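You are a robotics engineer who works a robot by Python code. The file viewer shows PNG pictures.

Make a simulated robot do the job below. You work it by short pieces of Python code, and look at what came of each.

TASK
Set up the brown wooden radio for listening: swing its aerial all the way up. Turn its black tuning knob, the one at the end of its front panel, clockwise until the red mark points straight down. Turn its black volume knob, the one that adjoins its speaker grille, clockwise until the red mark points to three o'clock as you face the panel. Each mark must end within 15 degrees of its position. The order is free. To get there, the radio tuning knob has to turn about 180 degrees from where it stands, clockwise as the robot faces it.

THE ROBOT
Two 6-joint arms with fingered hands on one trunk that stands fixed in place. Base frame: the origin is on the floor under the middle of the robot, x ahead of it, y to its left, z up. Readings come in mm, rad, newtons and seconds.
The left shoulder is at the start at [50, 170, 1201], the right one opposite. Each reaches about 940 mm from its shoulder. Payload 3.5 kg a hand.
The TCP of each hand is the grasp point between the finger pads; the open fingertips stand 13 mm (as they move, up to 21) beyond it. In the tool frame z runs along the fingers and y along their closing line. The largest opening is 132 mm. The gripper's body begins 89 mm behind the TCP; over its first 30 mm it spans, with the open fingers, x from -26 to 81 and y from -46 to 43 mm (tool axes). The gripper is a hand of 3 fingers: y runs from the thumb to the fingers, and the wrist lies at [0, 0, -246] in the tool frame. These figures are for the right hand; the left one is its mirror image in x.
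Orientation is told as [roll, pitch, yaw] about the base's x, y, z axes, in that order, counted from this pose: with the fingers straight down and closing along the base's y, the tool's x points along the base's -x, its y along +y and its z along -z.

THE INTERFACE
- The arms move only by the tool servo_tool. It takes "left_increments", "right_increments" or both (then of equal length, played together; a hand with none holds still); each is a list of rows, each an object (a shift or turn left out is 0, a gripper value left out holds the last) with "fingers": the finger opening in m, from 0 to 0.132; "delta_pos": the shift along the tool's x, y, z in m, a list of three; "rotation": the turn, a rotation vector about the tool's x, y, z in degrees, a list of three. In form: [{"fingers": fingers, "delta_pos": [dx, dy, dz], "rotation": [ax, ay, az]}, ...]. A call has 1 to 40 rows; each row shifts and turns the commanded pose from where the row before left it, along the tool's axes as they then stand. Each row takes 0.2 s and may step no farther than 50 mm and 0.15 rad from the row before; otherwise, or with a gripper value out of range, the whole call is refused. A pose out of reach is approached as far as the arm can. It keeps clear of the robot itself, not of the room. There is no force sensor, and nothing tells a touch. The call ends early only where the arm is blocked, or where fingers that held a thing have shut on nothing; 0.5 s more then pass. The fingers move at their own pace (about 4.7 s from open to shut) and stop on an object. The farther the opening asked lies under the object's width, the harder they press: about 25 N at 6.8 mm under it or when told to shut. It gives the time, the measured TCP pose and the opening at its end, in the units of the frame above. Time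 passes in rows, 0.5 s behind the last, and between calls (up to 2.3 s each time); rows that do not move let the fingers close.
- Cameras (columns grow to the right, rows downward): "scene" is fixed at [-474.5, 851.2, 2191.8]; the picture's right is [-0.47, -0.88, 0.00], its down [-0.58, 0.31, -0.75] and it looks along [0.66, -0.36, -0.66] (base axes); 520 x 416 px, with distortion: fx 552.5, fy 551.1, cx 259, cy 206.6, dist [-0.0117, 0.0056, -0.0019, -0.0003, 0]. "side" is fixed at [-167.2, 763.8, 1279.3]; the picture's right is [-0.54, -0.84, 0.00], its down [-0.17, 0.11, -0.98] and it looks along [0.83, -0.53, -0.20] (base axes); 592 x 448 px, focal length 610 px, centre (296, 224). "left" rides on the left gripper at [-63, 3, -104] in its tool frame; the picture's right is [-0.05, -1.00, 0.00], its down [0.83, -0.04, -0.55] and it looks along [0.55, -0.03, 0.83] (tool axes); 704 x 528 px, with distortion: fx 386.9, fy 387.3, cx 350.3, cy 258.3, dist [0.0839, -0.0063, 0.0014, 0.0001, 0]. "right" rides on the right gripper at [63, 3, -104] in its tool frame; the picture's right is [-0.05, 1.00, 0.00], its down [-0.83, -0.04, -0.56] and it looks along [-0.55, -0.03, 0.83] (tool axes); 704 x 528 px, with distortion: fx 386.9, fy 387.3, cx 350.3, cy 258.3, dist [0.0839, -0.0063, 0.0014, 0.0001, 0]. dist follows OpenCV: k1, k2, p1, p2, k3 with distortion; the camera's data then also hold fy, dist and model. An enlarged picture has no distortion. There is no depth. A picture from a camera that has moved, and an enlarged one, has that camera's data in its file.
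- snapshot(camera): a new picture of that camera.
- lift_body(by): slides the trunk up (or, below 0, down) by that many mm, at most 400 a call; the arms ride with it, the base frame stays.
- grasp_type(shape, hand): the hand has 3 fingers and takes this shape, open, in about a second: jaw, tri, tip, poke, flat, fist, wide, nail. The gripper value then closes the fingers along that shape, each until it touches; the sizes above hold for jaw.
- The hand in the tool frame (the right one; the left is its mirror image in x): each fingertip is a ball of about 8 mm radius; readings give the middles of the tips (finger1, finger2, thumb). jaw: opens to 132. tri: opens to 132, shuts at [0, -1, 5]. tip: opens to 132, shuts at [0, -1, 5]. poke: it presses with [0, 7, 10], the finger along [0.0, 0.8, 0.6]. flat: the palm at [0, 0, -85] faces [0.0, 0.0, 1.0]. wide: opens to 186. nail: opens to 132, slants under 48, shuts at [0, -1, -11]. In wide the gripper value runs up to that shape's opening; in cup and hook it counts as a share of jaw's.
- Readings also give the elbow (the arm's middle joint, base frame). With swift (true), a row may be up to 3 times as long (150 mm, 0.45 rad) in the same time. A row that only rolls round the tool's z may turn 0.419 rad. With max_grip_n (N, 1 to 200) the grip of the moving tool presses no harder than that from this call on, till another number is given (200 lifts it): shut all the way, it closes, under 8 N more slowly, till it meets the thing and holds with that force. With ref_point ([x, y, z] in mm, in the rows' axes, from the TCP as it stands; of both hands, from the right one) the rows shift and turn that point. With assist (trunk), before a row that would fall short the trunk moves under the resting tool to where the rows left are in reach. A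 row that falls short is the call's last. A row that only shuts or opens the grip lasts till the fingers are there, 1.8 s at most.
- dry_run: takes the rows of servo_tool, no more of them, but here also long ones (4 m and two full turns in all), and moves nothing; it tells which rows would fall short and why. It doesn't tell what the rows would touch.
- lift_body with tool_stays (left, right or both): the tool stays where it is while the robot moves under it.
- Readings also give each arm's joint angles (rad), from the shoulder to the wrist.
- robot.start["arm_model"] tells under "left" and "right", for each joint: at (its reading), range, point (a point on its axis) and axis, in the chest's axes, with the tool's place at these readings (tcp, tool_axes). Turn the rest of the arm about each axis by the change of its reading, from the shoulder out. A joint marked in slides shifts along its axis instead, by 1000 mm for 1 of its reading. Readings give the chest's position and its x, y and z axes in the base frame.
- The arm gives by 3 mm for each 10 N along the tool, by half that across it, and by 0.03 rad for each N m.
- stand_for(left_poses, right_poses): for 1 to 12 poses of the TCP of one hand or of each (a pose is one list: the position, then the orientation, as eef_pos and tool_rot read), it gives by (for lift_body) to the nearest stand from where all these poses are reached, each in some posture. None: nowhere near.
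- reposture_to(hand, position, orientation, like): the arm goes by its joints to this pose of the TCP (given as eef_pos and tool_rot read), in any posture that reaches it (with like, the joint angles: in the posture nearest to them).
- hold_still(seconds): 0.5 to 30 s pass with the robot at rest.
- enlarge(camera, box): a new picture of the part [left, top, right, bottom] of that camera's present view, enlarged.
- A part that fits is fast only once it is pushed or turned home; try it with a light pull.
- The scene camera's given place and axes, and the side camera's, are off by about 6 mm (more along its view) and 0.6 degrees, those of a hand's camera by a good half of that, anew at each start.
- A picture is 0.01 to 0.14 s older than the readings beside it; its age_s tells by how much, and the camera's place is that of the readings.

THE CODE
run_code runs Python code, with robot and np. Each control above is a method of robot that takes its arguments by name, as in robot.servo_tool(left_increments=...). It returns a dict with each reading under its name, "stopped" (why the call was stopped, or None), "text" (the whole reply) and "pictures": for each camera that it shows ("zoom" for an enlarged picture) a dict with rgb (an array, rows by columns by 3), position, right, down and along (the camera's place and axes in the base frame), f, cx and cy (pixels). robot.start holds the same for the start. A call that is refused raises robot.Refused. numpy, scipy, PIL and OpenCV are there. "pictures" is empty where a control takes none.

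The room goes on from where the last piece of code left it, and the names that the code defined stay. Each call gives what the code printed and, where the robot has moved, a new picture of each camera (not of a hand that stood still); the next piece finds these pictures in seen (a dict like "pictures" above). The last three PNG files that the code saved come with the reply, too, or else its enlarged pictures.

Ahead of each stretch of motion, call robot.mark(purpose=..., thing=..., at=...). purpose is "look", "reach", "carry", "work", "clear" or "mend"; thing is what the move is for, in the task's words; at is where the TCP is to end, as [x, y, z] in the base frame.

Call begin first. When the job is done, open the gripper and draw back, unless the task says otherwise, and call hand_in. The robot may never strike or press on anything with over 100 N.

Request:
begin()

```text
The code runs in /workdir/runs/start0.
time_s: 0.0
left_eef_pos: [388.2, 579.0, 1205.7]
left_tool_rot: [0.006, -0.004, -0.001]
left_width: 132.0
left_shape: jaw
left_fingertips: [[-12.8, 73.3, 4.5], [13.0, 74.1, 4.7], [-0.4, -74.7, 3.9]]
left_joint angles: [0.88, 2.018, 0.0, 0.164, 0.0, -2.011, 0.691]
left_elbow: [329.3, 509.2, 1412.2]
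right_eef_pos: [555.3, 62.5, 1208.0]
right_tool_rot: [0.0, 0.001, 0.002]
right_width: 131.8
right_shape: jaw
right_fingertips: [[10.9, 74.5, 5.4], [-12.4, 73.5, 5.3], [0.7, -75.6, 4.6]]
right_joint angles: [-0.431, 2.0, 0.0, 0.19, 0.002, -1.998, -1.14]
right_elbow: [470.9, 22.3, 1417.5]
trunk travel left (down, up): [-686.0, 24.0]
chest position: [1.0, 2.1, 1200.8]
chest axes: [[1.0, 0.0, -0.0007], [0.0, 1.0, -0.0008], [0.0007, 0.0008, 1.0]]
at 0 s; pictures: scene, right, left, side
```

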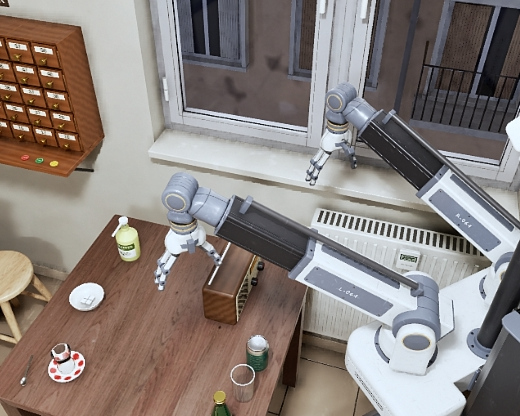

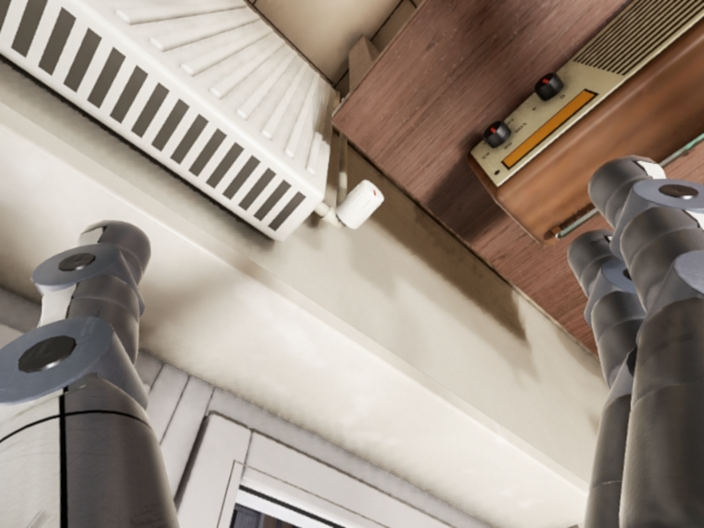

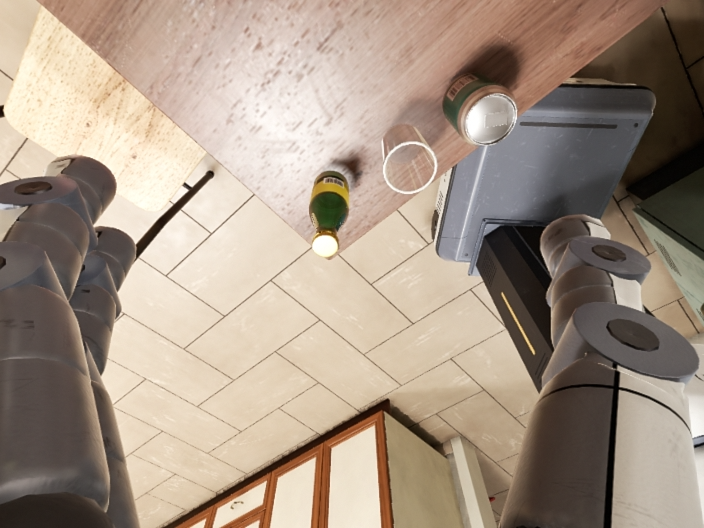

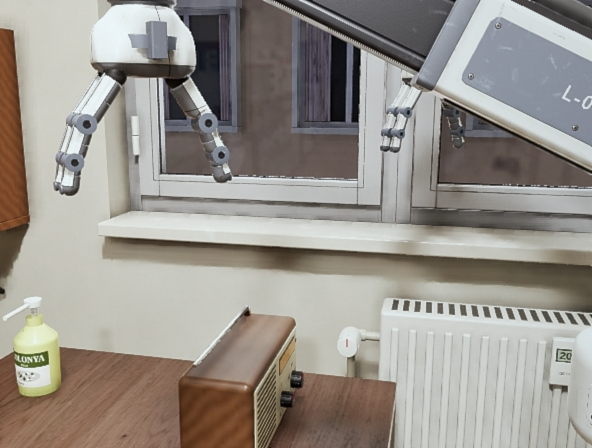

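```python
import json
from PIL import Image
print(robot.start.keys())
print(json.dumps(robot.start['arm_model'],indent=0,default=str)[:5000])
for k,v in robot.start['pictures'].items():
    print(k,{a:b for a,b in v.items() if a!='rgb'})
z1=robot.enlarge(camera='side',box=[160,280,340,448])
z2=robot.enlarge(camera='right',box=[450,0,704,260])
z3=robot.enlarge(camera='scene',box=[180,225,290,335])
for i,z in enumerate([z1,z2,z3]):
    print({a:b for a,b in z['pictures']['zoom'].items() if a!='rgb'}, z['pictures']['zoom']['rgb'].shape)
```

```text
dict_keys(['stopped', 'text', 'time_s', 'left_eef_pos', 'left_tool_rot', 'left_width', 'left_shape', 'left_fingertips', 'left_joint angles', 'left_elbow', 'right_eef_pos', 'right_tool_rot', 'right_width', 'right_shape', 'right_fingertips', 'right_joint angles', 'right_elbow', 'trunk travel left (down, up)', 'chest position', 'chest axes', 'pictures', 'arm_model'])
{
"left": {
"at": [
0.87982,
2.01778,
0.0,
0.16476,
-0.00017,
-2.0101,
0.6908
],
"range": [
[
-1.8675,
1.8675
],
[
0.66323,
2.40855
],
[
0.0,
0.0
],
[
0.0,
0.27925
],
[
-2.86234,
2.86234
],
[
-2.00713,
2.00713
],
[
-3.00197,
3.00197
]
],
"point": [
[
49.2,
169.1,
-129.1
],
[
49.1,
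169.0,
0.9
],
[
221.4,
377.4,
130.9
],
[
327.6,
505.8,
210.9
],
[
327.6,
505.8,
210.9
],
[
385.0,
575.2,
254.2
],
[
385.4,
575.7,
189.3
]
],
"axis": [
[
-0.0007,
-0.0008,
1.0
],
[
0.7706,
-0.6373,
0.0001
],
[
0.0,
0.0,
0.0
],
[
0.5744,
0.6946,
0.4332
],
[
-0.5744,
-0.6946,
-0.4332
],
[
0.7707,
-0.6373,
-0.0002
],
[
-0.0054,
-0.0068,
1.0
]
],
"slides": [
false,
false,
false,
true,
false,
false,
false
],
"tcp": [
386.4,
576.9,
7.9
],
"tool_axes": [
[
-1.0,
0.0002,
-0.0054
],
[
0.0001,
1.0,
0.0068
],
[
0.0054,
0.0068,
-1.0
]
]
},
"right": {
"at": [
-0.4311,
2.00032,
0.0,
0.19042,
0.00087,
-1.99893,
-1.13883
],
"range": [
[
-1.8675,
1.8675
],
[
0.66323,
2.40855
],
[
0.0,
0.0
],
[
0.0,
0.27925
],
[
-2.86234,
2.86234
],
[
-2.00713,
2.00713
],
[
-3.00197,
3.00197
]
],
"point": [
[
49.2,
-170.9,
-129.4
],
[
49.1,
-171.0,
0.6
],
[
296.8,
-57.1,
125.8
],
[
470.6,
22.8,
213.7
],
[
470.6,
22.8,
213.7
],
[
553.1,
60.8,
255.4
],
[
553.2,
60.9,
190.4
]
],
"axis": [
[
0.0007,
0.0008,
-1.0
],
[
0.4179,
-0.9085,
-0.0004
],
[
0.0,
0.0,
0.0
],
[
0.8257,
0.3796,
0.4173
],
[
0.8257,
0.3796,
0.4173
],
[
0.4183,
-0.9083,
-0.0013
],
[
0.0016,
0.0021,
-1.0
]
],
"slides": [
false,
false,
false,
true,
false,
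false,
false
],
"tcp": [
553.5,
61.3,
9.1
],
"tool_axes": [
[
-1.0,
0.0003,
-0.0016
],
[
0.0003,
1.0,
0.0021
],
[
0.0016,
0.0021,
-1.0
]
]
}
}
scene {'position': array([-474.5,  851.2, 2191.8]), 'right': array([-0.4736, -0.8808,  0.    ]), 'down': array([-0.5784,  0.311 , -0.7541]), 'along': array([ 0.6642, -0.3571, -0.6567]), 'f': 552.5, 'cx': 259.0, 'cy': 206.6, 'fy': 551.1, 'dist': array([-0.0117,  0.0056, -0.0019, -0.0003,  0.    ]), 'model': 'radial', 'age_s': 0.023}
right {'position': array([ 491.4,   65.9, 1311.4]), 'right': array([0.0548, 0.9985, 0.0011]), 'down': array([ 0.8302, -0.0462,  0.5556]), 'along': array([ 0.5547, -0.0295, -0.8315]), 'f': 386.9, 'cx': 350.3, 'cy': 258.3, 'fy': 387.3, 'dist': array([ 0.0839, -0.0063,  0.0014,  0.0001,  0.    ]), 'model': 'radial', 'age_s': 0.028}
left {'position': array([ 451.1,  582.1, 1309. ]), 'right': array([ 0.0509, -0.9986, -0.0065]), 'down': array([-0.8326, -0.046 ,  0.552 ]), 'along': array([-0.5515, -0.0227, -0.8339]), 'f': 386.9, 'cx': 350.3, 'cy': 258.3, 'fy': 387.3, 'dist': array([ 0.0839, -0.0063,  0.0014,  0.0001,  0.    ]), 'model': 'radial', 'age_s': 0.032}
side {'position': array([-167.2,  763.8, 1279.3]), 'right': array([-0.537 , -0.8436,  0.    ]), 'down': array([-0.1685,  0.1072, -0.9799]), 'along': array([ 0.8266, -0.5262, -0.1997]), 'f': 610.3, 'cx': 296.0, 'cy': 224.0, 'age_s': 0.021}
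{'position': array([-167.2,  763.8, 1279.3]), 'right': array([-0.537 , -0.8436,  0.    ]), 'down': array([-0.1685,  0.1072, -0.9799]), 'along': array([ 0.8266, -0.5262, -0.1997]), 'f': 1627.4, 'cx': 418.7, 'cy': -149.3, 'age_s': 0.021} (448, 592, 3)
{'position': array([ 491.4,   65.9, 1311.4]), 'right': array([0.0548, 0.9985, 0.0011]), 'down': array([ 0.8302, -0.0462,  0.5556]), 'along': array([ 0.5547, -0.0295, -0.8315]), 'f': 809.8, 'cx': -26.6, 'cy': 521.2, 'age_s': 0.028} (525, 704, 3)
{'position': array([-474.5,  851.2, 2191.8]), 'right': array([-0.4736, -0.8808,  0.    ]), 'down': array([-0.5784,  0.311 , -0.7541]), 'along': array([ 0.6642, -0.3571, -0.6567]), 'f': 2084.6, 'cx': 350.5, 'cy': -69.7, 'age_s': 0.023} (417, 520, 3)
at 0 s; pictures: 002_zoom.png, 003_zoom.png, 004_zoom.png
```

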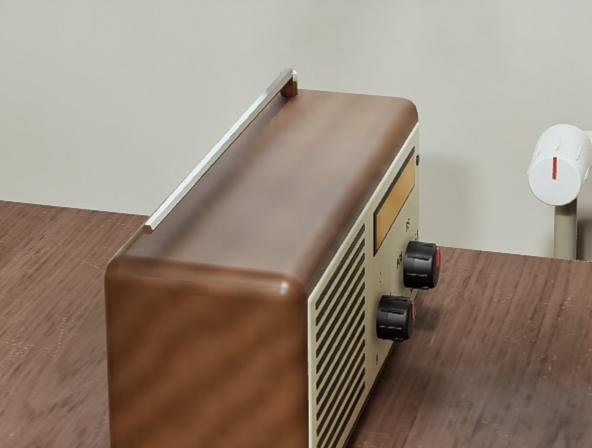

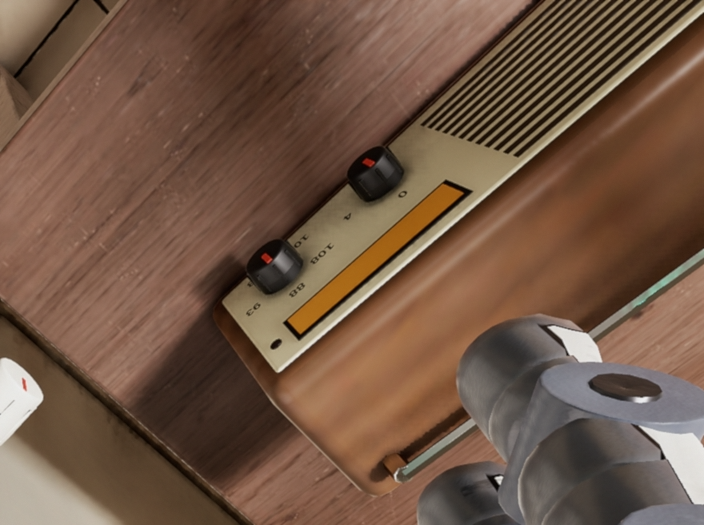

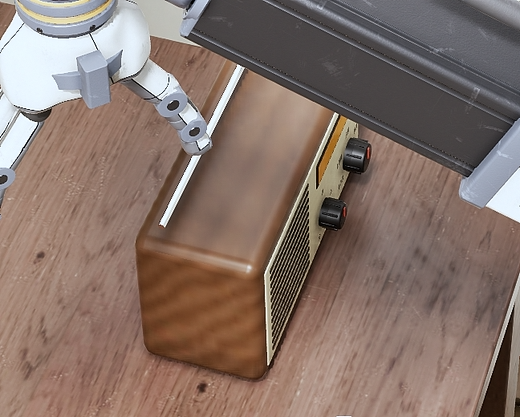

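```python
import cv2
def ray(p,u,v):
    fx=p['f']; fy=p.get('fy',fx)
    if 'dist' in p and p['dist'] is not None:
        K=np.array([[fx,0,p['cx']],[0,fy,p['cy']],[0,0,1.]])
        x,y=cv2.undistortPoints(np.array([[[u,v]]],float),K,np.array(p['dist'],float))[0,0]
    else:
        x=(u-p['cx'])/fx;y=(v-p['cy'])/fy
    d=x*np.array(p['right'])+y*np.array(p['down'])+np.array(p['along'])
    return np.array(p['position'],float),d/np.linalg.norm(d)
def tri(rs):
    A=np.zeros((3,3));b=np.zeros(3)
    for o,d in rs:
        M=np.eye(3)-np.outer(d,d);A+=M;b+=M@o
    X=np.linalg.solve(A,b)
    return X,[round(float(np.linalg.norm(np.cross(X-o,d))),1) for o,d in rs]
def proj(p,X):
    X=np.array(X,float)-p['position']
    z=X@p['along'];x=X@p['right']/z;y=X@p['down']/z
    if 'dist' in p:
        k1,k2,p1,p2,k3=p['dist'];r2=x*x+y*y;s=1+k1*r2+k2*r2*r2+k3*r2**3
        x,y=x*s+2*p1*x*y+p2*(r2+2*x*x),y*s+p1*(r2+2*y*y)+2*p2*x*y
    return np.array([p['f']*x+p['cx'],p.get('fy',p['f'])*y+p['cy']]).T
def Z(cam,box):
    return robot.enlarge(camera=cam,box=box)['pictures']['zoom']
Z1=z1['pictures']['zoom'];Z2=z2['pictures']['zoom'];Z3=z3['pictures']['zoom']
A=Z('side',[245,355,335,425]);B=Z('right',[465,55,585,165]);C=Z('scene',[215,240,295,305])
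for z in (A,B,C):print(z['f'],z['cx'],z['cy'],z['rgb'].shape)
```

```text
3905.9 334.4 -838.4 (448, 592, 3)
1890.4 -476.4 966.9 (525, 704, 3)
3532.8 285.3 -214.5 (417, 520, 3)
at 0 s; pictures: 005_zoom.png, 006_zoom.png, 007_zoom.png
```

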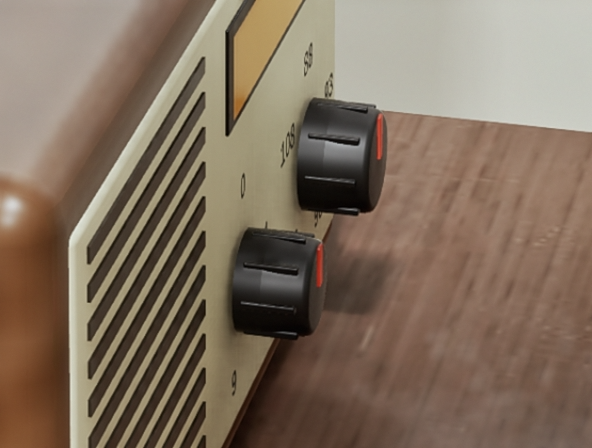

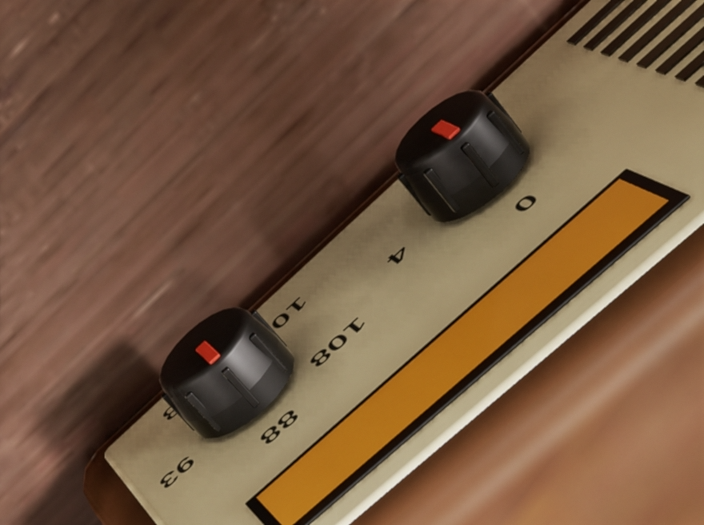

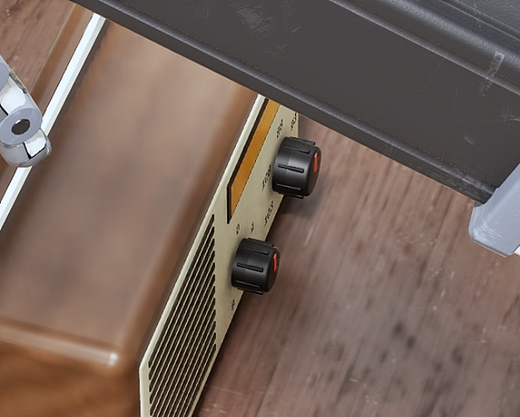

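```python
np.set_printoptions(precision=2,suppress=True)
pts={
'tun_mark':[(A,380,136),(B,207,352),(C,316,162)],
'vol_mark':[(A,320,266),(B,445,129),(C,276,263)],
'dial_TL':[(A,227,31),(B,689,196),(C,228,188)],
'dial_BL':[(A,227,136),(B,627,170),(C,228,224)],
'zero':[(A,243,186),(B,526,203),(C,238,228)],
'108':[(A,288,144),(B,338,343),(C,267,178)],
'88':[(A,308,59),(B,279,427),(C,280,128)],
'panelTR':[(Z1,418,123),(Z2,277,371)],
'panelTL':[(Z1,309,297),(Z3,265,273)],
'aer_tip':[(Z1,149,226),(Z3,163,224)],
'aer_piv':[(Z1,292,75),(Z2,402,474)],
}
P={}
for k,l in pts.items():
    P[k],e=tri([ray(*a) for a in l]);print(k,P[k],e)
D=Z('side',[180,295,270,375]);E=Z('right',[530,190,610,260]);F=Z('right',[620,100,704,200])
```

```text
tun_mark [639.99 234.54 818.77] [0.9, 0.4, 1.0]
vol_mark [589.66 285.21 817.08] [0.9, 0.3, 0.7]
dial_TL [592.53 310.37 884.26] [0.5, 0.2, 0.4]
dial_BL [592.75 310.44 857.02] [0.5, 0.4, 0.4]
zero [603.63 299.29 836.74] [0.7, 0.6, 0.8]
108 [637.33 265.14 825.24] [0.7, 0.1, 0.8]
88 [653.83 248.54 838.82] [0.8, 0.3, 0.9]
panelTR [680.34 224.44 893.09] [0.4, 0.4]
panelTL [503.25 402.75 894.76] [0.1, 0.1]
aer_tip [564.42 462.16 924.12] [0.2, 0.2]
aer_piv [731.09 290.51 923.99] [0.6, 0.6]
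at 0 s; pictures: 008_zoom.png, 009_zoom.png, 010_zoom.png
```

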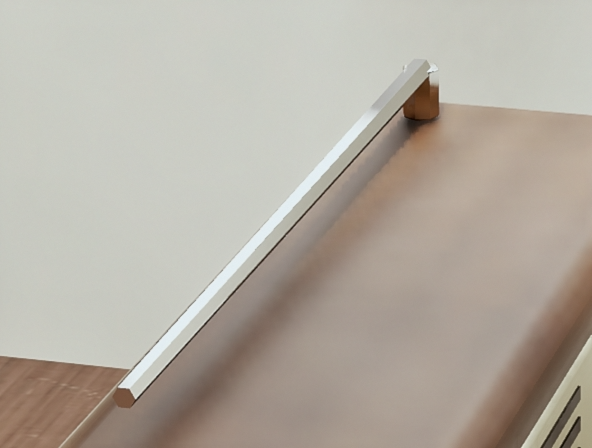

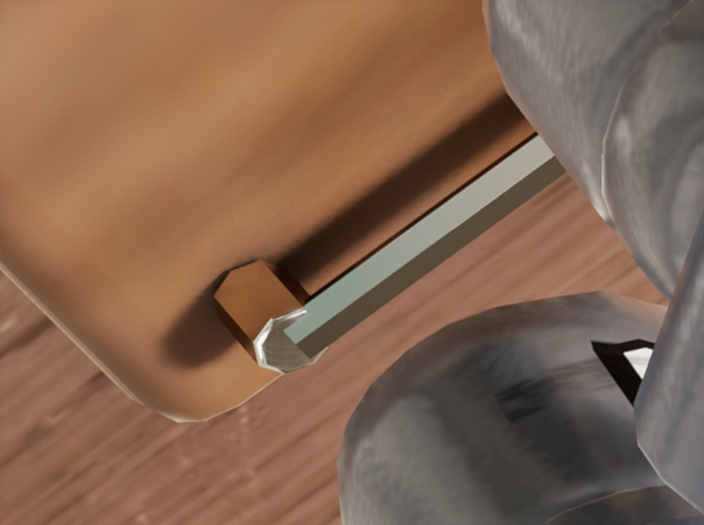

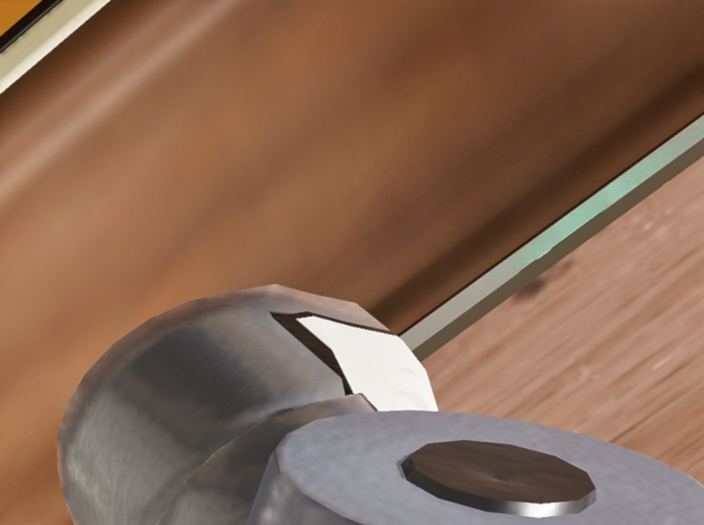

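```python
S0=robot.start['pictures']
print('table corner',tri([ray(S0['right'],332,121),ray(S0['side'],396,382)]))
print('post base',tri([ray(D,421,116),ray(E,246,290)]))
print('pivot',tri([ray(D,420,70),ray(E,291,342)]))
print('tip',tri([ray(D,124,398),ray(Z3,163,224)]))
print('panel BR',tri([ray(Z2,222,300),ray(Z1,417,290)]))
print('panel BL scene')
pp=np.array([P[k] for k in ['dial_TL','dial_BL','zero','108','88','panelTR','panelTL']])
c=pp.mean(0);w,V=np.linalg.eigh(np.cov((pp-c)[:,:2].T));print(V,np.degrees(np.arctan2(V[1,0],V[0,0])))
th=np.radians(44.7)
n=np.array([np.cos(th),np.sin(th),0]);u=np.array([np.sin(th),-np.cos(th),0]);ez=np.array([0,0,1.])
O=np.array([P['108'][0],P['108'][1],0])
def loc(X):X=np.array(X)-O;return np.array([X@u,X@n,X[2]])
def glo(a):return O+a[0]*u+a[1]*n+a[2]*ez
for k in P:print(k,loc(P[k]))
def onplane(p,uu,vv,nn,X0):
    o,d=ray(p,uu,vv);return o+d*((np.array(X0)-o)@nn)/(d@nn)
print('BL',loc(onplane(Z3,269,365,n,O)),'BR',loc(onplane(Z2,222,300,n,O)),loc(onplane(B,104,455,n,O)))
def overlay(p,lines,name,scale=1):
    im=np.ascontiguousarray(p['rgb'].copy())
    if scale!=1: im=cv2.resize(im,None,fx=scale,fy=scale,interpolation=cv2.INTER_CUBIC)
    for L in lines:
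        q=(proj(p,np.array(L))+0.5)*scale-0.5
        cv2.polylines(im,[np.round(q*16).astype(np.int32)],False,(0,255,0),1,cv2.LINE_AA,4)
    Image.fromarray(im).save(name)
def circ(cu,cn,cz,r):
    return [glo([cu+r*np.cos(a),cn,cz+r*np.sin(a)]) for a in np.linspace(0,2*np.pi,50)]
lt=loc(P['tun_mark']);lv=loc(P['vol_mark'])
L=[circ(lt[0],-19.5,811.5,14.5),circ(lt[0],-1,811.5,15),circ(lv[0],-19.5,811,12.5),circ(lv[0],-1,811,13)]
overlay(A,L,'a.png');overlay(B,L,'b.png');overlay(C,L,'c.png')
```

```text
table corner (array([631.13,  33.2 , 758.84]), [0.6, 0.6])
post base (array([731.63, 291.89, 909.43]), [0.5, 0.5])
pivot (array([731.88, 292.05, 924.61]), [0.2, 0.2])
tip (array([567.18, 461.52, 920.95]), [0.2, 0.2])
panel BR (array([680.23, 224.64, 775.25]), [1.0, 1.0])
panel BL scene
[[-0.71 -0.7 ]
 [-0.7   0.71]] -135.34504869616276
tun_mark [ 23.62 -19.63 818.77]
vol_mark [-47.8  -19.76 817.08]
dial_TL [-63.66  -0.03 884.26]
dial_BL [-63.56   0.17 857.02]
zero [-47.98   0.07 836.74]
108 [  0.     0.   825.24]
88 [ 23.4    0.06 838.82]
panelTR [ 59.18   1.95 893.09]
panelTL [-192.13    1.49  894.76]
aer_tip [-191.33   86.76  924.12]
aer_piv [ 47.92  84.49 923.99]
BL [-196.08    0.    781.53] BR [ 58.86   0.   777.28] [ 59.58   0.   779.58]
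at 0 s; pictures: a.png, b.png, c.png
```

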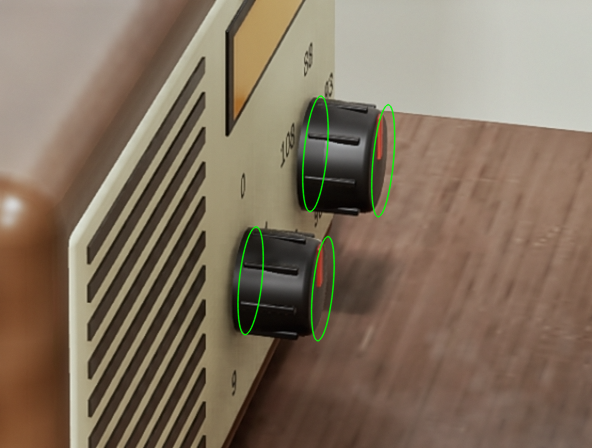

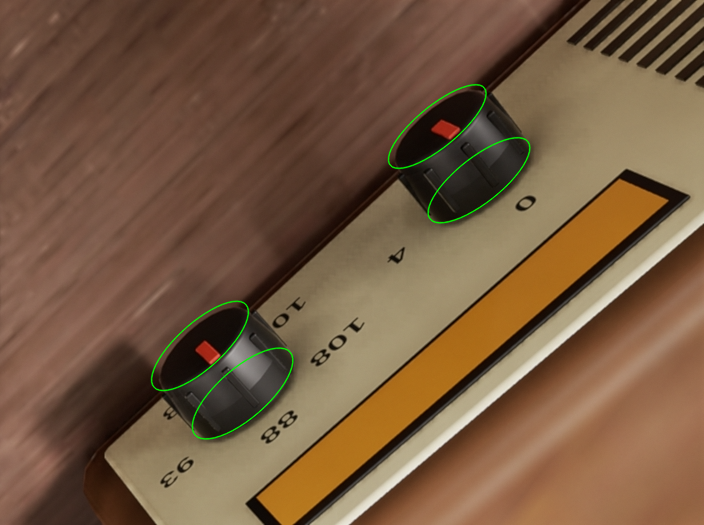

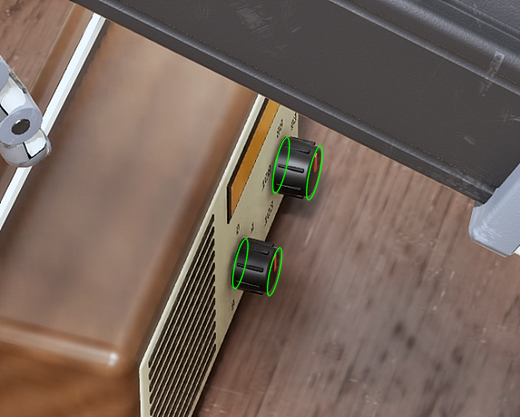

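```python
G=Z('side',[20,0,280,200]);H=Z('side',[360,50,490,160]);I=Z('scene',[170,270,330,416])
from scipy.spatial.transform import Rotation as Rot
R0=np.diag([-1.,1,-1])
def Rm(rpy):return Rot.from_euler('xyz',rpy).as_matrix()@R0
def rpy(R):return Rot.from_matrix(R@R0.T).as_euler('xyz')
for px in [(332,121),(420,5),(590,350),(480,258)]:
    print(px,loc(onplane(S0['right'],*px,ez,[0,0,759])))
for px in [(662,3),(335,258),(40,2)]:
    print(px,loc(onplane(S0['left'],*px,ez,[0,0,759])))
for nm,a,b in [('can',(490,117),(258,343)),('glass',(409,167),(243,374)),('bottle',(324,245),(219,396))]:
    X,e=tri([ray(S0['left'],*a),ray(S0['scene'],*b)]);print(nm,X,loc(X),e)
X,e=tri([ray(S0['side'],99,225),ray(S0['scene'],149,151)]);print('sill',X,loc(X),e)
X,e=tri([ray(S0['side'],383,305),ray(S0['scene'],312,222),ray(S0['right'],324,197)]);print('radiator',X,loc(X),e)
```

```text
(332, 121) [ 160.49 -167.01  759.  ]
(420, 5) [  -6.13 -174.09  759.  ]
(590, 350) [156.64 497.63 759.  ]
(480, 258) [163.6  167.44 759.  ]
(662, 3) [-109.42 -153.9   759.  ]
(335, 258) [-620.61 -160.76  759.  ]
(40, 2) [-632.44  314.65  759.  ]
can [348.2  418.33 858.6 ] [-312.27  -97.76  858.6 ] [6.7, 6.7]
glass [284.46 498.97 850.9 ] [-414.42  -86.34  850.9 ] [5.9, 5.9]
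bottle [214.5  598.93 927.65] [-534.68  -65.76  927.65] [4.2, 4.2]
sill [1195.27  416.79 1004.89] [ 284.65  503.26 1004.89] [1.2, 1.2]
radiator [681.15  24.35 894.25] [ 201.97 -138.22  894.25] [1.8, 2.8, 1.0]
at 0 s; pictures: 011_zoom.png, 012_zoom.png, 013_zoom.png
```

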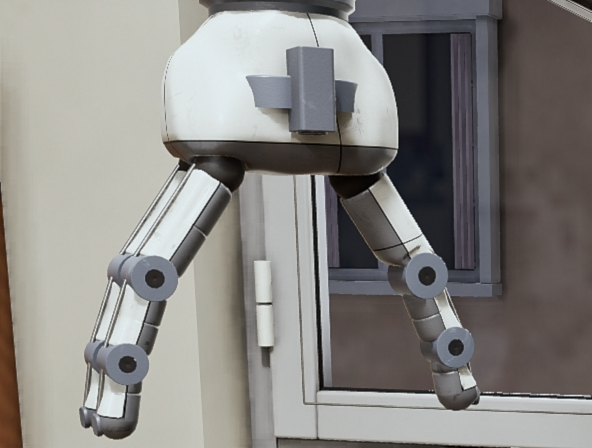

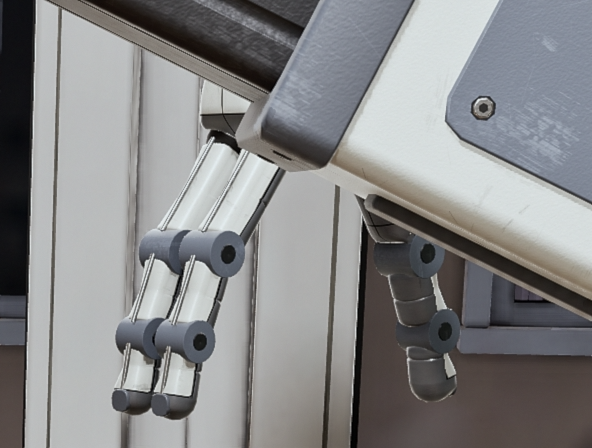

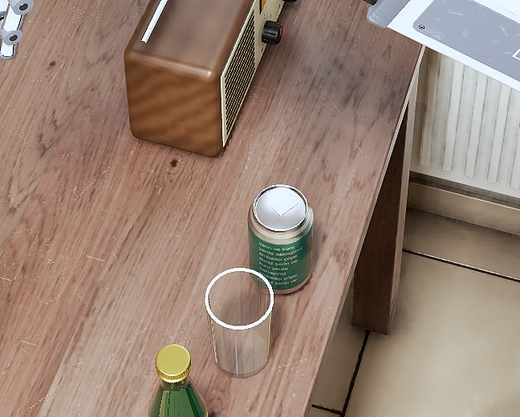

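```python
RL=Rm(robot.start['left_tool_rot']);pL=np.array(robot.start['left_eef_pos'])
RR=Rm(robot.start['right_tool_rot']);pR=np.array(robot.start['right_eef_pos'])
def tl(X):return RL.T@(X-pL)
for nm,px,x in [('f j2',(155,278),24),('f j3',(127,364),23),('f tip',(116,418),12.5),('f j1',(218,165),12.5),('t j2',(427,275),12),('t j3',(455,347),11),('t tip',(458,390),0),('t j1',(356,172),0)]:
    print(nm,tl(onplane(G,*px,RL[:,0],pL+x*RL[:,0])))
X,e=tri([ray(G,314,130),ray(Z3,98,106)]);print('box',tl(X),e)
X,e=tri([ray(G,314,48),ray(Z3,93,68)]);print('box',tl(X),e)
X,e=tri([ray(G,427,275),ray(Z3,174,104)]);print('tj2',tl(X),e)
X,e=tri([ray(G,455,347),ray(Z3,195,131)]);print('tj3',tl(X),e)
def tr(X):return RR.T@(X-pR)
for nm,px,x in [('f j2',(228,254),24),('f j3',(199,341),23),('f tip',(176,398),11.5),('t j2',(427,254),12),('t j3',(445,331),11),('t tip',(433,379),0)]:
    print(nm,tr(onplane(H,*px,RR[:,0],pR+x*RR[:,0])))
J=Z('scene',[140,165,250,300]);K_=Z('scene',[290,75,390,195])
```

```text
f j2 [ 24.    54.61 -53.26]
f j3 [ 23.    66.51 -21.55]
f tip [12.5  69.54 -0.06]
f j1 [ 12.5   25.48 -95.53]
t j2 [ 12.   -61.55 -52.37]
t j3 [ 11.   -74.57 -21.11]
t tip [  0.   -80.93  -0.73]
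t j1 [  0.   -35.74 -94.76]
box [  42.45   -1.51 -108.23] [1.1, 1.1]
box [  41.05   -2.27 -138.02] [1.9, 1.9]
tj2 [ 10.96 -61.26 -52.37] [0.7, 0.7]
tj3 [ 10.46 -74.26 -21.11] [0.5, 0.5]
f j2 [ 24.    55.9  -52.45]
f j3 [ 23.    67.86 -20.83]
f tip [11.5  67.98  0.92]
t j2 [ 12.   -61.96 -50.99]
t j3 [ 11.   -75.7  -20.12]
t tip [  0.   -82.17   0.08]
at 0 s; pictures: 014_zoom.png, 015_zoom.png
```

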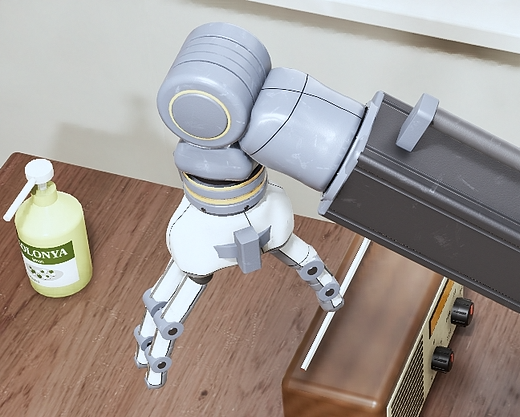

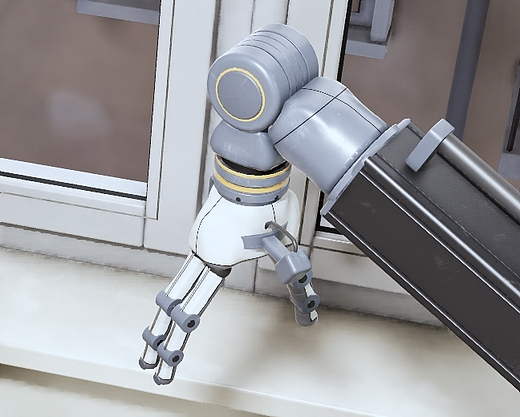

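```python
from scipy.optimize import least_squares
AM=robot.start['arm_model']
ST=dict(robot.start)
def fk(hand,q,chest=None):
    m=AM[hand];T=np.eye(4);pts=[]
    for i in range(7):
        a=np.array(m['axis'][i],float);p=np.array(m['point'][i],float);d=q[i]-m['at'][i];Ti=np.eye(4)
        pts.append(T[:3,:3]@p+T[:3,3])
        if np.linalg.norm(a)<.5:continue
        a/=np.linalg.norm(a)
        if m['slides'][i]:Ti[:3,3]=a*d*1000
        else:
            R=Rot.from_rotvec(a*d).as_matrix();Ti[:3,:3]=R;Ti[:3,3]=p-R@p
        T=T@Ti
    Cx=np.array(ST['chest axes']).T;c=np.array(ST['chest position'] if chest is None else chest)
    p=c+Cx@(T[:3,:3]@np.array(m['tcp'])+T[:3,3]);R=Cx@T[:3,:3]@np.array(m['tool_axes']).T
    return p,Rot.from_matrix(R).as_matrix(),[c+Cx@x for x in pts]
def ik(hand,p,R,q0,chest=None):
    idx=[0,1,3,4,5,6]
    def f(x):
        q=np.zeros(7);q[idx]=x;a,b,_=fk(hand,q,chest)
        return np.r_[a-p,300*Rot.from_matrix(b@R.T).as_rotvec()]
    s=least_squares(f,np.array(q0)[idx]);q=np.zeros(7);q[idx]=s.x;return q
def pose(h):return np.array(ST[h+'_eef_pos'],float),Rm(ST[h+'_tool_rot'])
def rv(a,deg):return Rot.from_rotvec(np.array(a,float)*np.radians(deg)).as_matrix()
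def rows_from(p0,R0_,poses,fing=None):
    rows=[]
    for i,(p,R) in enumerate(poses):
        r={'delta_pos':(R0_.T@(p-p0)/1000).tolist(),'rotation':np.degrees(Rot.from_matrix(R0_.T@R).as_rotvec()).tolist()}
        if fing is not None:
            f=fing if np.isscalar(fing) else fing[i]
            if f is not None:r['fingers']=float(f)
        rows.append(r);p0,R0_=p,R
    return rows
def stat(rows):return len(rows),round(max(np.linalg.norm(r.get('delta_pos',[0])) for r in rows)*1000,1),round(max(np.radians(np.linalg.norm(r.get('rotation',[0]))) for r in rows),3)
def ease(N,a=.25):
    t=(np.arange(N)+.5)/N;v=np.minimum(1,np.minimum(t,1-t)/a);v=np.sin(v*np.pi/2);return np.cumsum(v)/v.sum()
def knobR(rho,tilt):
    R=np.c_[ez,np.cross(n,ez),n]
    return rv(n,rho)@R@rv([0,1,0],-tilt)
print(fk('right',ST['right_joint angles'])[:2],pose('right'))
KT=glo([23.6,-10,811.5]);KV=glo([-47.8,-10,811])
q=np.array([-.5,.9,0,.2,0,.5,1.])
for K in (KT,KV):
  for rho in (-50,-25,0,25,50):
    R=knobR(rho,20);p=K-5*R[:,2]
    q=ik('right',p,R,q);print(rho,R[:,2],q)
```

```text
(array([ 554.29,   63.52, 1209.11]), array([[-1., -0.,  0.],
       [-0.,  1.,  0.],
       [-0.,  0., -1.]])) (array([ 555.3,   62.5, 1208. ]), array([[-1., -0., -0.],
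       [-0.,  1., -0.],
       [ 0.,  0., -1.]]))
-50 [ 0.85  0.47 -0.22] [-0.65  0.96  0.    0.17  0.36  0.41  0.37]
-25 [ 0.77  0.56 -0.31] [-0.59  1.    0.    0.16 -0.14  0.26  1.23]
0 [ 0.67  0.66 -0.34] [-0.52  1.02  0.    0.16 -0.92  0.31  2.38]
25 [ 0.57  0.76 -0.31] [-0.45  1.02  0.    0.17 -1.19  0.5   3.01]
50 [ 0.48  0.85 -0.22] [-0.39  0.99  0.    0.19 -1.19  0.7   3.4 ]
-50 [ 0.85  0.47 -0.22] [-0.8   0.96  0.    0.16 -2.48 -0.47  3.27]
-25 [ 0.77  0.56 -0.31] [-0.74  0.99  0.    0.15 -2.76 -0.28  3.92]
0 [ 0.67  0.66 -0.34] [-0.66  1.01  0.    0.15 -3.63 -0.24  5.14]
25 [ 0.57  0.76 -0.31] [-0.59  1.    0.    0.16 -4.11 -0.4   5.99]
50 [ 0.48  0.85 -0.22] [-0.53  0.97  0.    0.18 -4.17 -0.61  6.43]
at 0 s; pictures: none, as the robot has not moved
```

```python
PIV=np.array([731.88,292.05,924.3])
def aer(phi,gam,r=195,zc=3.5,piv=None):
    piv=PIV if piv is None else piv
    R=rv(n,phi)@np.c_[-u,n,-ez]@rv([1,0,0],-gam)
    return piv+r*R[:,0]-zc*R[:,2],R
q=np.array(ST['left_joint angles'])
for phi,g in [(0,0),(15,10),(30,28),(45,45),(60,60),(75,72),(90,80),(105,85),(120,90)]:
    p,R=aer(phi,g);q=ik('left',p,R,q);print(phi,g,p,R[:,2],q,fk('left',q)[2][5])
def line(p0,Ra,p1,Rb,N,via=None,rot_end=1.):
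    w=Rot.from_matrix(Ra.T@Rb).as_rotvec();out=[]
    Nr=int(round(N*rot_end));er=np.r_[ease(Nr),np.ones(N-Nr)]
    for s,t in zip(ease(N),er):
        p=p0+(p1-p0)*s if via is None else (1-s)**2*p0+2*s*(1-s)*via+s*s*p1
        out.append((p,Ra@Rot.from_rotvec(w*t).as_matrix()))
    return out
p0,Ra=pose('left');pg,Rg=aer(0,0);p1=pg+35*ez
rows=rows_from(p0,Ra,line(p0,Ra,p1,Rg,18,via=p1+90*ez,rot_end=.85),0.028)
print(stat(rows),robot.dry_run(left_increments=rows)['text'])
```

```text
0 0 [594.72 430.66 927.8 ] [ 0.  0. -1.] [ 0.44  1.53  0.    0.18  0.   -1.53  0.34] [ 594.66  430.66 1174.11]
15 10 [599.59 424.87 978.1 ] [-0.06  0.3  -0.95] [ 0.31  1.59  0.    0.17 -0.31 -1.55  0.45] [ 613.28  350.18 1212.41]
30 28 [ 613.01  409.83 1024.48] [ 0.02  0.64 -0.76] [ 0.14  1.59  0.    0.14 -0.69 -1.47  0.53] [ 607.24  251.23 1212.84]
45 45 [ 634.36  387.07 1063.94] [ 0.15  0.85 -0.5 ] [ 0.01  1.54  0.    0.13 -1.04 -1.4   0.54] [ 597.13  177.05 1187.12]
60 60 [ 662.21  358.14 1094.05] [ 0.31  0.92 -0.25] [-0.07  1.49  0.    0.12 -1.33 -1.3   0.48] [ 585.56  132.32 1155.66]
75 72 [ 694.75  324.84 1112.94] [ 0.47  0.88 -0.08] [-0.12  1.44  0.    0.12 -1.53 -1.2   0.36] [ 579.91  107.83 1132.67]
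90 80 [ 729.86  289.19 1119.3 ] [ 0.58  0.82 -0.  ] [-0.15  1.42  0.    0.13 -1.65 -1.11  0.17] [ 587.49   88.2  1119.33]
105 85 [ 765.11  253.51 1112.58] [0.65 0.76 0.02] [-0.19  1.41  0.    0.15 -1.69 -1.06 -0.06] [ 605.25   66.21 1107.05]
120 90 [ 797.97  220.29 1093.17] [0.71 0.7  0.  ] [-0.21  1.39  0.    0.18 -1.69 -1.   -0.31] [ 622.87   47.06 1093.19]
(18, np.float64(33.7), np.float64(0.064)) every row is in reach
left fingertips at the last pose, as now bent (base frame): [[655.0, 474.0, 960.0], [638.0, 491.0, 960.0], [541.0, 377.0, 961.0]]
at 0 s; pictures: scene, side
```

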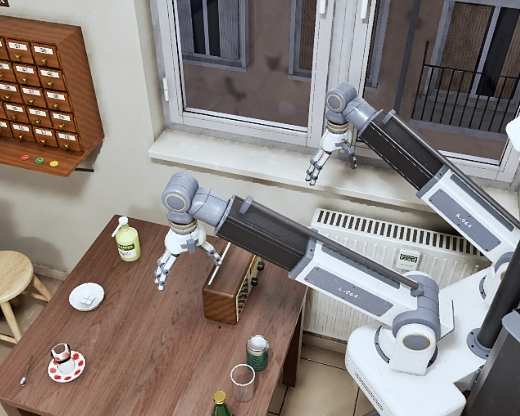

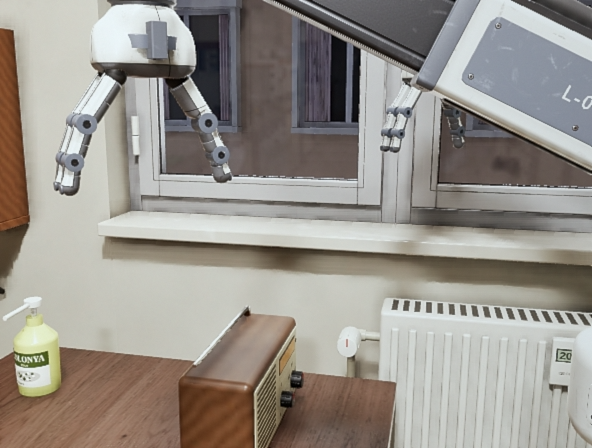

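```python
def go(**k):
    global ST
    r=robot.servo_tool(**k);ST.update({a:b for a,b in r.items() if a!='pictures'});print(r['stopped']);print(r['text']);return r
robot.mark(purpose='reach',thing='aerial of the radio',at=pg.tolist())
rows=rows_from(p0,Ra,line(p0,Ra,p1,Rg,18,via=p1+90*ez,rot_end=.85),0.026)
r=go(left_increments=rows)
CMD={'left':(p1,Rg)}
print(p1,rpy(Rg))
```

```text
None
time_s: 5.0
left_eef_pos: [594.0, 431.2, 965.6]
left_tool_rot: [-0.004, 0.002, -0.79]
left_width: 24.8
left_shape: jaw
left_fingertips: [[-11.3, 20.6, 5.3], [12.0, 21.0, 4.9], [-0.1, -22.0, 4.3]]
left_joint angles: [0.447, 1.592, 0.0, 0.182, 0.0, -1.593, 0.333]
left_elbow: [504.2, 386.6, 1211.2]
right_eef_pos: [555.5, 63.9, 1206.7]
right_tool_rot: [0.0, 0.001, 0.002]
right_width: 131.8
right_shape: jaw
right_fingertips: [[10.9, 74.5, 5.4], [-12.4, 73.5, 5.3], [0.7, -75.6, 4.6]]
right_joint angles: [-0.431, 2.0, 0.0, 0.19, 0.0, -1.998, -1.14]
right_elbow: [470.9, 22.3, 1417.5]
left joints allow a turn about the tool's z of: [3.316, -2.618]
trunk travel left (down, up): [-686.0, 24.0]
chest position: [1.3, 1.8, 1200.8]
chest axes: [[1.0, 0.0, -0.001], [0.0, 1.0, -0.0006], [0.001, 0.0006, 1.0]]
[594.72 430.66 962.8 ] [ 0.    0.   -0.79]
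at 5 s; pictures: scene, left, side
```

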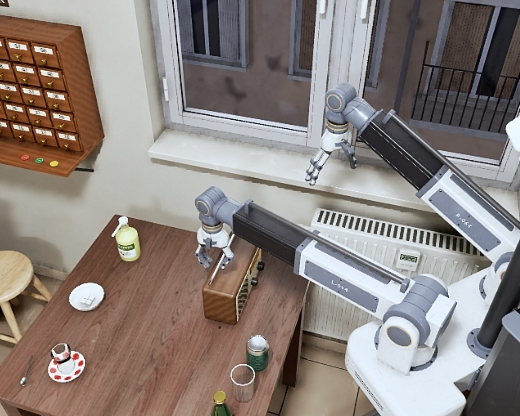

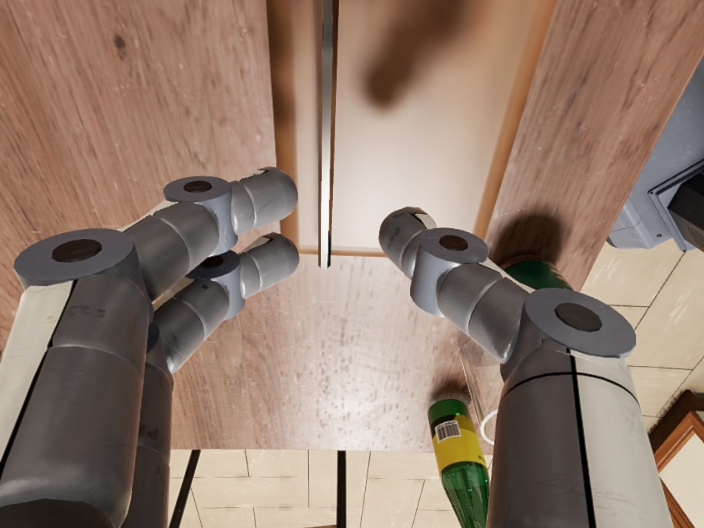

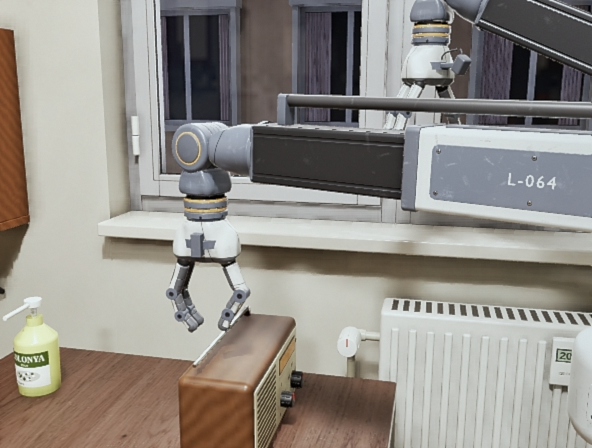

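```python
S1=dict(seen)
G1=Z('side',[150,255,270,385]);G2=Z('left',[230,140,450,305]);G3=Z('scene',[185,225,255,295])
pL,RL=pose('left')
for g in (G1,G2,G3):
    print([proj(g,pL+RL@np.array(t)) for t in ST['left_fingertips']], g['f'])
```

```text
[array([245.31, 240.08]), array([222.78, 259.03]), array([332.39, 255.25])] 2103.2
[array([172.04, 176.44]), array([177.06, 378.04]), array([593.13, 301.41])] 1238.3
[array([194.12, 220.02]), array([176.91, 251.39]), array([264.7 , 251.84])] 3277.5
at 5 s; pictures: 020_zoom.png, 021_zoom.png, 022_zoom.png
```

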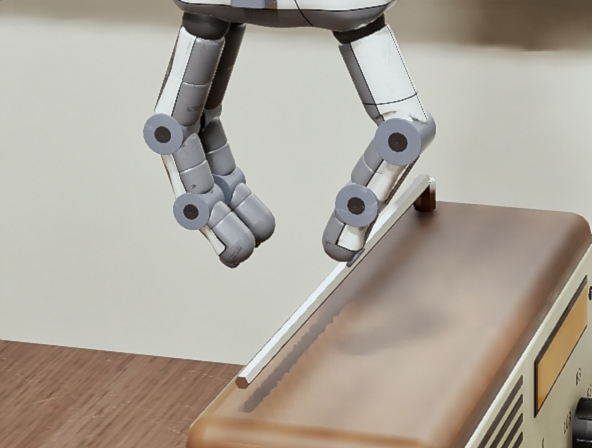

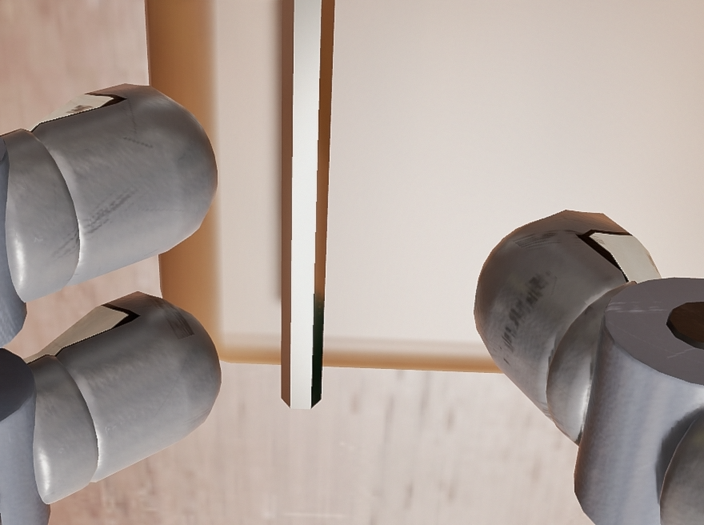

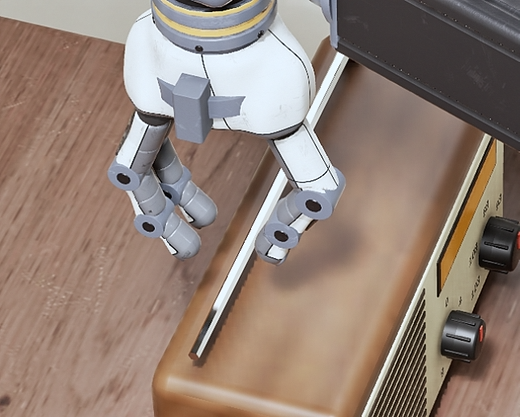

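```python
OBS=[] # (cam, pic, name or known xyz, u, v, sigma_px)
def add(name,*l,s=None):
    for cam,p,a,b in l:
        base={'side':610.,'scene':552.,'left':387.,'right':387.}[cam]
        OBS.append((cam,p,name,a,b,(s or .4)*max(p['f']/base,2)))
camof={id(A):'side',id(B):'right',id(C):'scene',id(Z1):'side',id(Z2):'right',id(Z3):'scene'}
for k,l in pts.items():
    if not k.startswith('aer'):add(k,*[(camof[id(p)],p,a,b) for p,a,b in l])
add('piv',('side',D,420,70),('right',E,291,342))
add('post',('side',D,421,116),('right',E,246,290),s=.7)
add('tip',('side',D,124,398),('side',G1,242,383),('scene',G3,195,359),('left',G2,301,398))
add('tcorner',('right',S0['right'],332,121),('side',S0['side'],396,382),s=.6)
add('fj2',('side',G1,162,134),('scene',G3,123,178))
add('fj3',('side',G1,191,211),('scene',G3,149,227))
add('tj2',('side',G1,397,142),('scene',G3,312,207))
add('tj3',('side',G1,356,206),('scene',G3,281,238))
ft=[pL+RL@np.array(t) for t in [[-12,20.8,5],[12,20.8,5],[0,-22,4.3]]]
add(ft[0],('side',G1,257,227),('scene',G3,203,213),s=.7);add(ft[0],('left',G2,137,168),s=2.5)
add(ft[1],('side',G1,236,247),('scene',G3,187,243),s=.7);add(ft[1],('left',G2,147,368),s=2.5)
add(ft[2],('side',G1,342,243),('scene',G3,271,247),s=.7);add(ft[2],('left',G2,555,296),s=2.5)
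CAMS=['side','scene','left','right']
def corr(cam,p,x=None):
    x=CAL[cam] if x is None else x
    M=np.c_[p['right'],p['down'],p['along']];q=dict(p);q['position']=p['position']+M@x[:3]
    M=M@Rot.from_rotvec(x[3:]/1000).as_matrix();q['right'],q['down'],q['along']=M.T;return q
def BA(extra=None,verbose=True):
    names=sorted({o[2] for o in OBS if isinstance(o[2],str)})
    X0=[tri([ray(o[1],o[3],o[4]) for o in OBS if isinstance(o[2],str) and o[2]==k])[0] for k in names]
    def f(x):
        cal={c:x[6*i:6*i+6] for i,c in enumerate(CAMS)};X=dict(zip(names,x[24:].reshape(-1,3)));r=[]
        for cam,p,k,a,b,s in OBS:
            r+=list((proj(corr(cam,p,cal[cam]),X[k] if isinstance(k,str) else k)-[a,b])/s)
        for c in CAMS:r+=list(cal[c]/(np.array([4,4,7,7,7,7])*(1 if c in('side','scene') else .6)))
        if extra:r+=extra(X)
        return np.array(r)
    s=least_squares(f,np.r_[np.zeros(24),np.ravel(X0)])
    sd=np.sqrt(np.diag(np.linalg.inv(s.jac.T@s.jac)))
    cal={c:s.x[6*i:6*i+6] for i,c in enumerate(CAMS)};X=dict(zip(names,s.x[24:].reshape(-1,3)))
    if verbose:
        print('rms',np.sqrt(np.mean(s.fun**2)),np.abs(s.fun).max());print(cal)
        for k,e in zip(names,sd[24:].reshape(-1,3)):print(k,X[k],loc(X[k]),e)
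    return cal,X
def ex(X):
    a,b,c,d=[RL.T@(X[k]-pL) for k in('fj2','tj2','fj3','tj3')]
    return [(X['panelTL'][2]-X['panelTR'][2])/1.,(a[1]+b[1]+1)/1.5,(c[1]+d[1]+1)/1.5]
CAL,X=BA(ex)
for k in('fj2','tj2','fj3','tj3'):print(k,RL.T@(X[k]-pL))
print(loc(pL))
for px in [(329,2),(327,130),(324,262)]:print(loc(onplane(corr('left',S1['left']),*px,ez,X['tip'])))
```

```text
rms 0.34997600052698813 1.4498961209066437
{'side': array([-2.43,  2.16, -7.83, -1.29, -1.58, -2.38]), 'scene': array([ 0.64, -0.02,  1.56, -2.06, -2.79,  0.4 ]), 'left': array([ 3.36,  0.68, -1.42, -0.34,  2.37, -0.24]), 'right': array([ 0.2 ,  0.73,  1.32, -1.21, -0.46,  0.67])}
108 [641.29 267.79 818.18] [  0.89   4.68 818.18] [2.2  1.44 2.01]
88 [657.89 251.1  831.72] [ 24.44   4.74 831.72] [2.21 1.47 1.97]
dial_BL [595.87 313.44 850.53] [-63.5    4.5  850.53] [2.07 1.32 1.8 ]
dial_TL [595.76 313.39 878.15] [-63.54   4.39 878.15] [2.03 1.32 1.68]
fj2 [ 614.52  478.72 1009.53] [-167.86  134.02 1009.53] [2.25 1.21 1.27]
fj3 [602.42 471.82 979.18] [-171.47  120.57  979.18] [2.27 1.21 1.33]
panelTL [507.18 404.99 887.44] [-190.96    5.86  887.44] [2.4  1.35 1.74]
panelTR [684.63 226.25 887.15] [ 60.91   6.27 887.15] [2.15 1.55 1.68]
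piv [737.   294.81 918.8 ] [ 49.02  91.72 918.8 ] [2.3  1.49 1.57]
post [736.72 294.56 903.37] [ 48.99  91.34 903.37] [2.49 1.61 1.89]
tcorner [635.05  32.8  751.51] [ 163.54 -165.05  751.51] [2.97 2.8  4.18]
tip [566.22 467.47 916.74] [-193.84   91.77  916.74] [0.6  0.53 0.64]
tj2 [ 550.07  404.6  1011.25] [-160.51   36.07 1011.25] [2.25 1.39 1.35]
tj3 [560.33 417.91 983.88] [-162.76   52.73  983.88] [2.27 1.34 1.38]
tun_mark [643.89 236.91 811.48] [ 24.67 -15.19 811.48] [2.22 1.51 2.1 ]
vol_mark [592.88 288.   810.08] [-47.52 -15.52 810.08] [2.12 1.39 2.02]
zero [606.79 302.27 829.83] [-47.88   4.41 829.83] [2.12 1.35 1.9 ]
fj2 [ 19.4   47.85 -44.08]
tj2 [ 12.12 -50.12 -45.43]
fj3 [ 22.95  34.52 -13.68]
tj3 [ 14.3  -33.35 -18.12]
[-148.52   86.01  965.6 ]
[-88.42  91.75 916.74]
[-128.95   91.73  916.74]
[-191.9    91.96  916.74]
at 5 s; pictures: none, as the robot has not moved
```

```python
PIV=glo([49,91.8,917.3])
pg=glo([-148,92.3,920.3])
p0,Ra=pose('left')
robot.mark(purpose='reach',thing='aerial of the radio',at=pg.tolist())
rows=rows_from(p0,Rg,line(p0,Rg,pg,Rg,6,via=pg+22*ez),0.020)
rows+=[{'fingers':0.0},{'fingers':0.0}]
r=go(left_increments=rows,max_grip_n=6)
CMD['left']=(pg,Rg)
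print(loc(pose('left')[0]))
G4=Z('side',[160,300,260,390]);G5=Z('left',[230,140,450,305])
```

```text
None
time_s: 7.9
left_eef_pos: [598.0, 434.1, 922.0]
left_tool_rot: [-0.004, 0.002, -0.79]
left_width: 4.9
left_shape: jaw
left_fingertips: [[-11.8, 10.4, 4.3], [12.4, 9.9, 4.8], [0.3, -9.5, 3.6]]
left_joint angles: [0.449, 1.517, 0.0, 0.188, 0.0, -1.52, 0.332]
left_elbow: [507.8, 387.9, 1173.5]
right_eef_pos: [555.6, 63.9, 1206.7]
right_tool_rot: [0.0, 0.001, 0.002]
right_width: 131.8
right_shape: jaw
right_fingertips: [[10.9, 74.5, 5.4], [-12.4, 73.5, 5.3], [0.7, -75.6, 4.6]]
right_joint angles: [-0.431, 2.0, 0.0, 0.19, 0.0, -1.998, -1.14]
right_elbow: [470.9, 22.3, 1417.5]
left joints allow a turn about the tool's z of: [3.316, -2.618]
trunk travel left (down, up): [-686.0, 24.0]
chest position: [1.3, 1.9, 1200.8]
chest axes: [[1.0, 0.0, -0.001], [0.0, 1.0, -0.0006], [0.001, 0.0006, 1.0]]
[-147.77   90.89  922.  ]
at 8 s; pictures: scene, left, side, 024_zoom.png, 025_zoom.png
```

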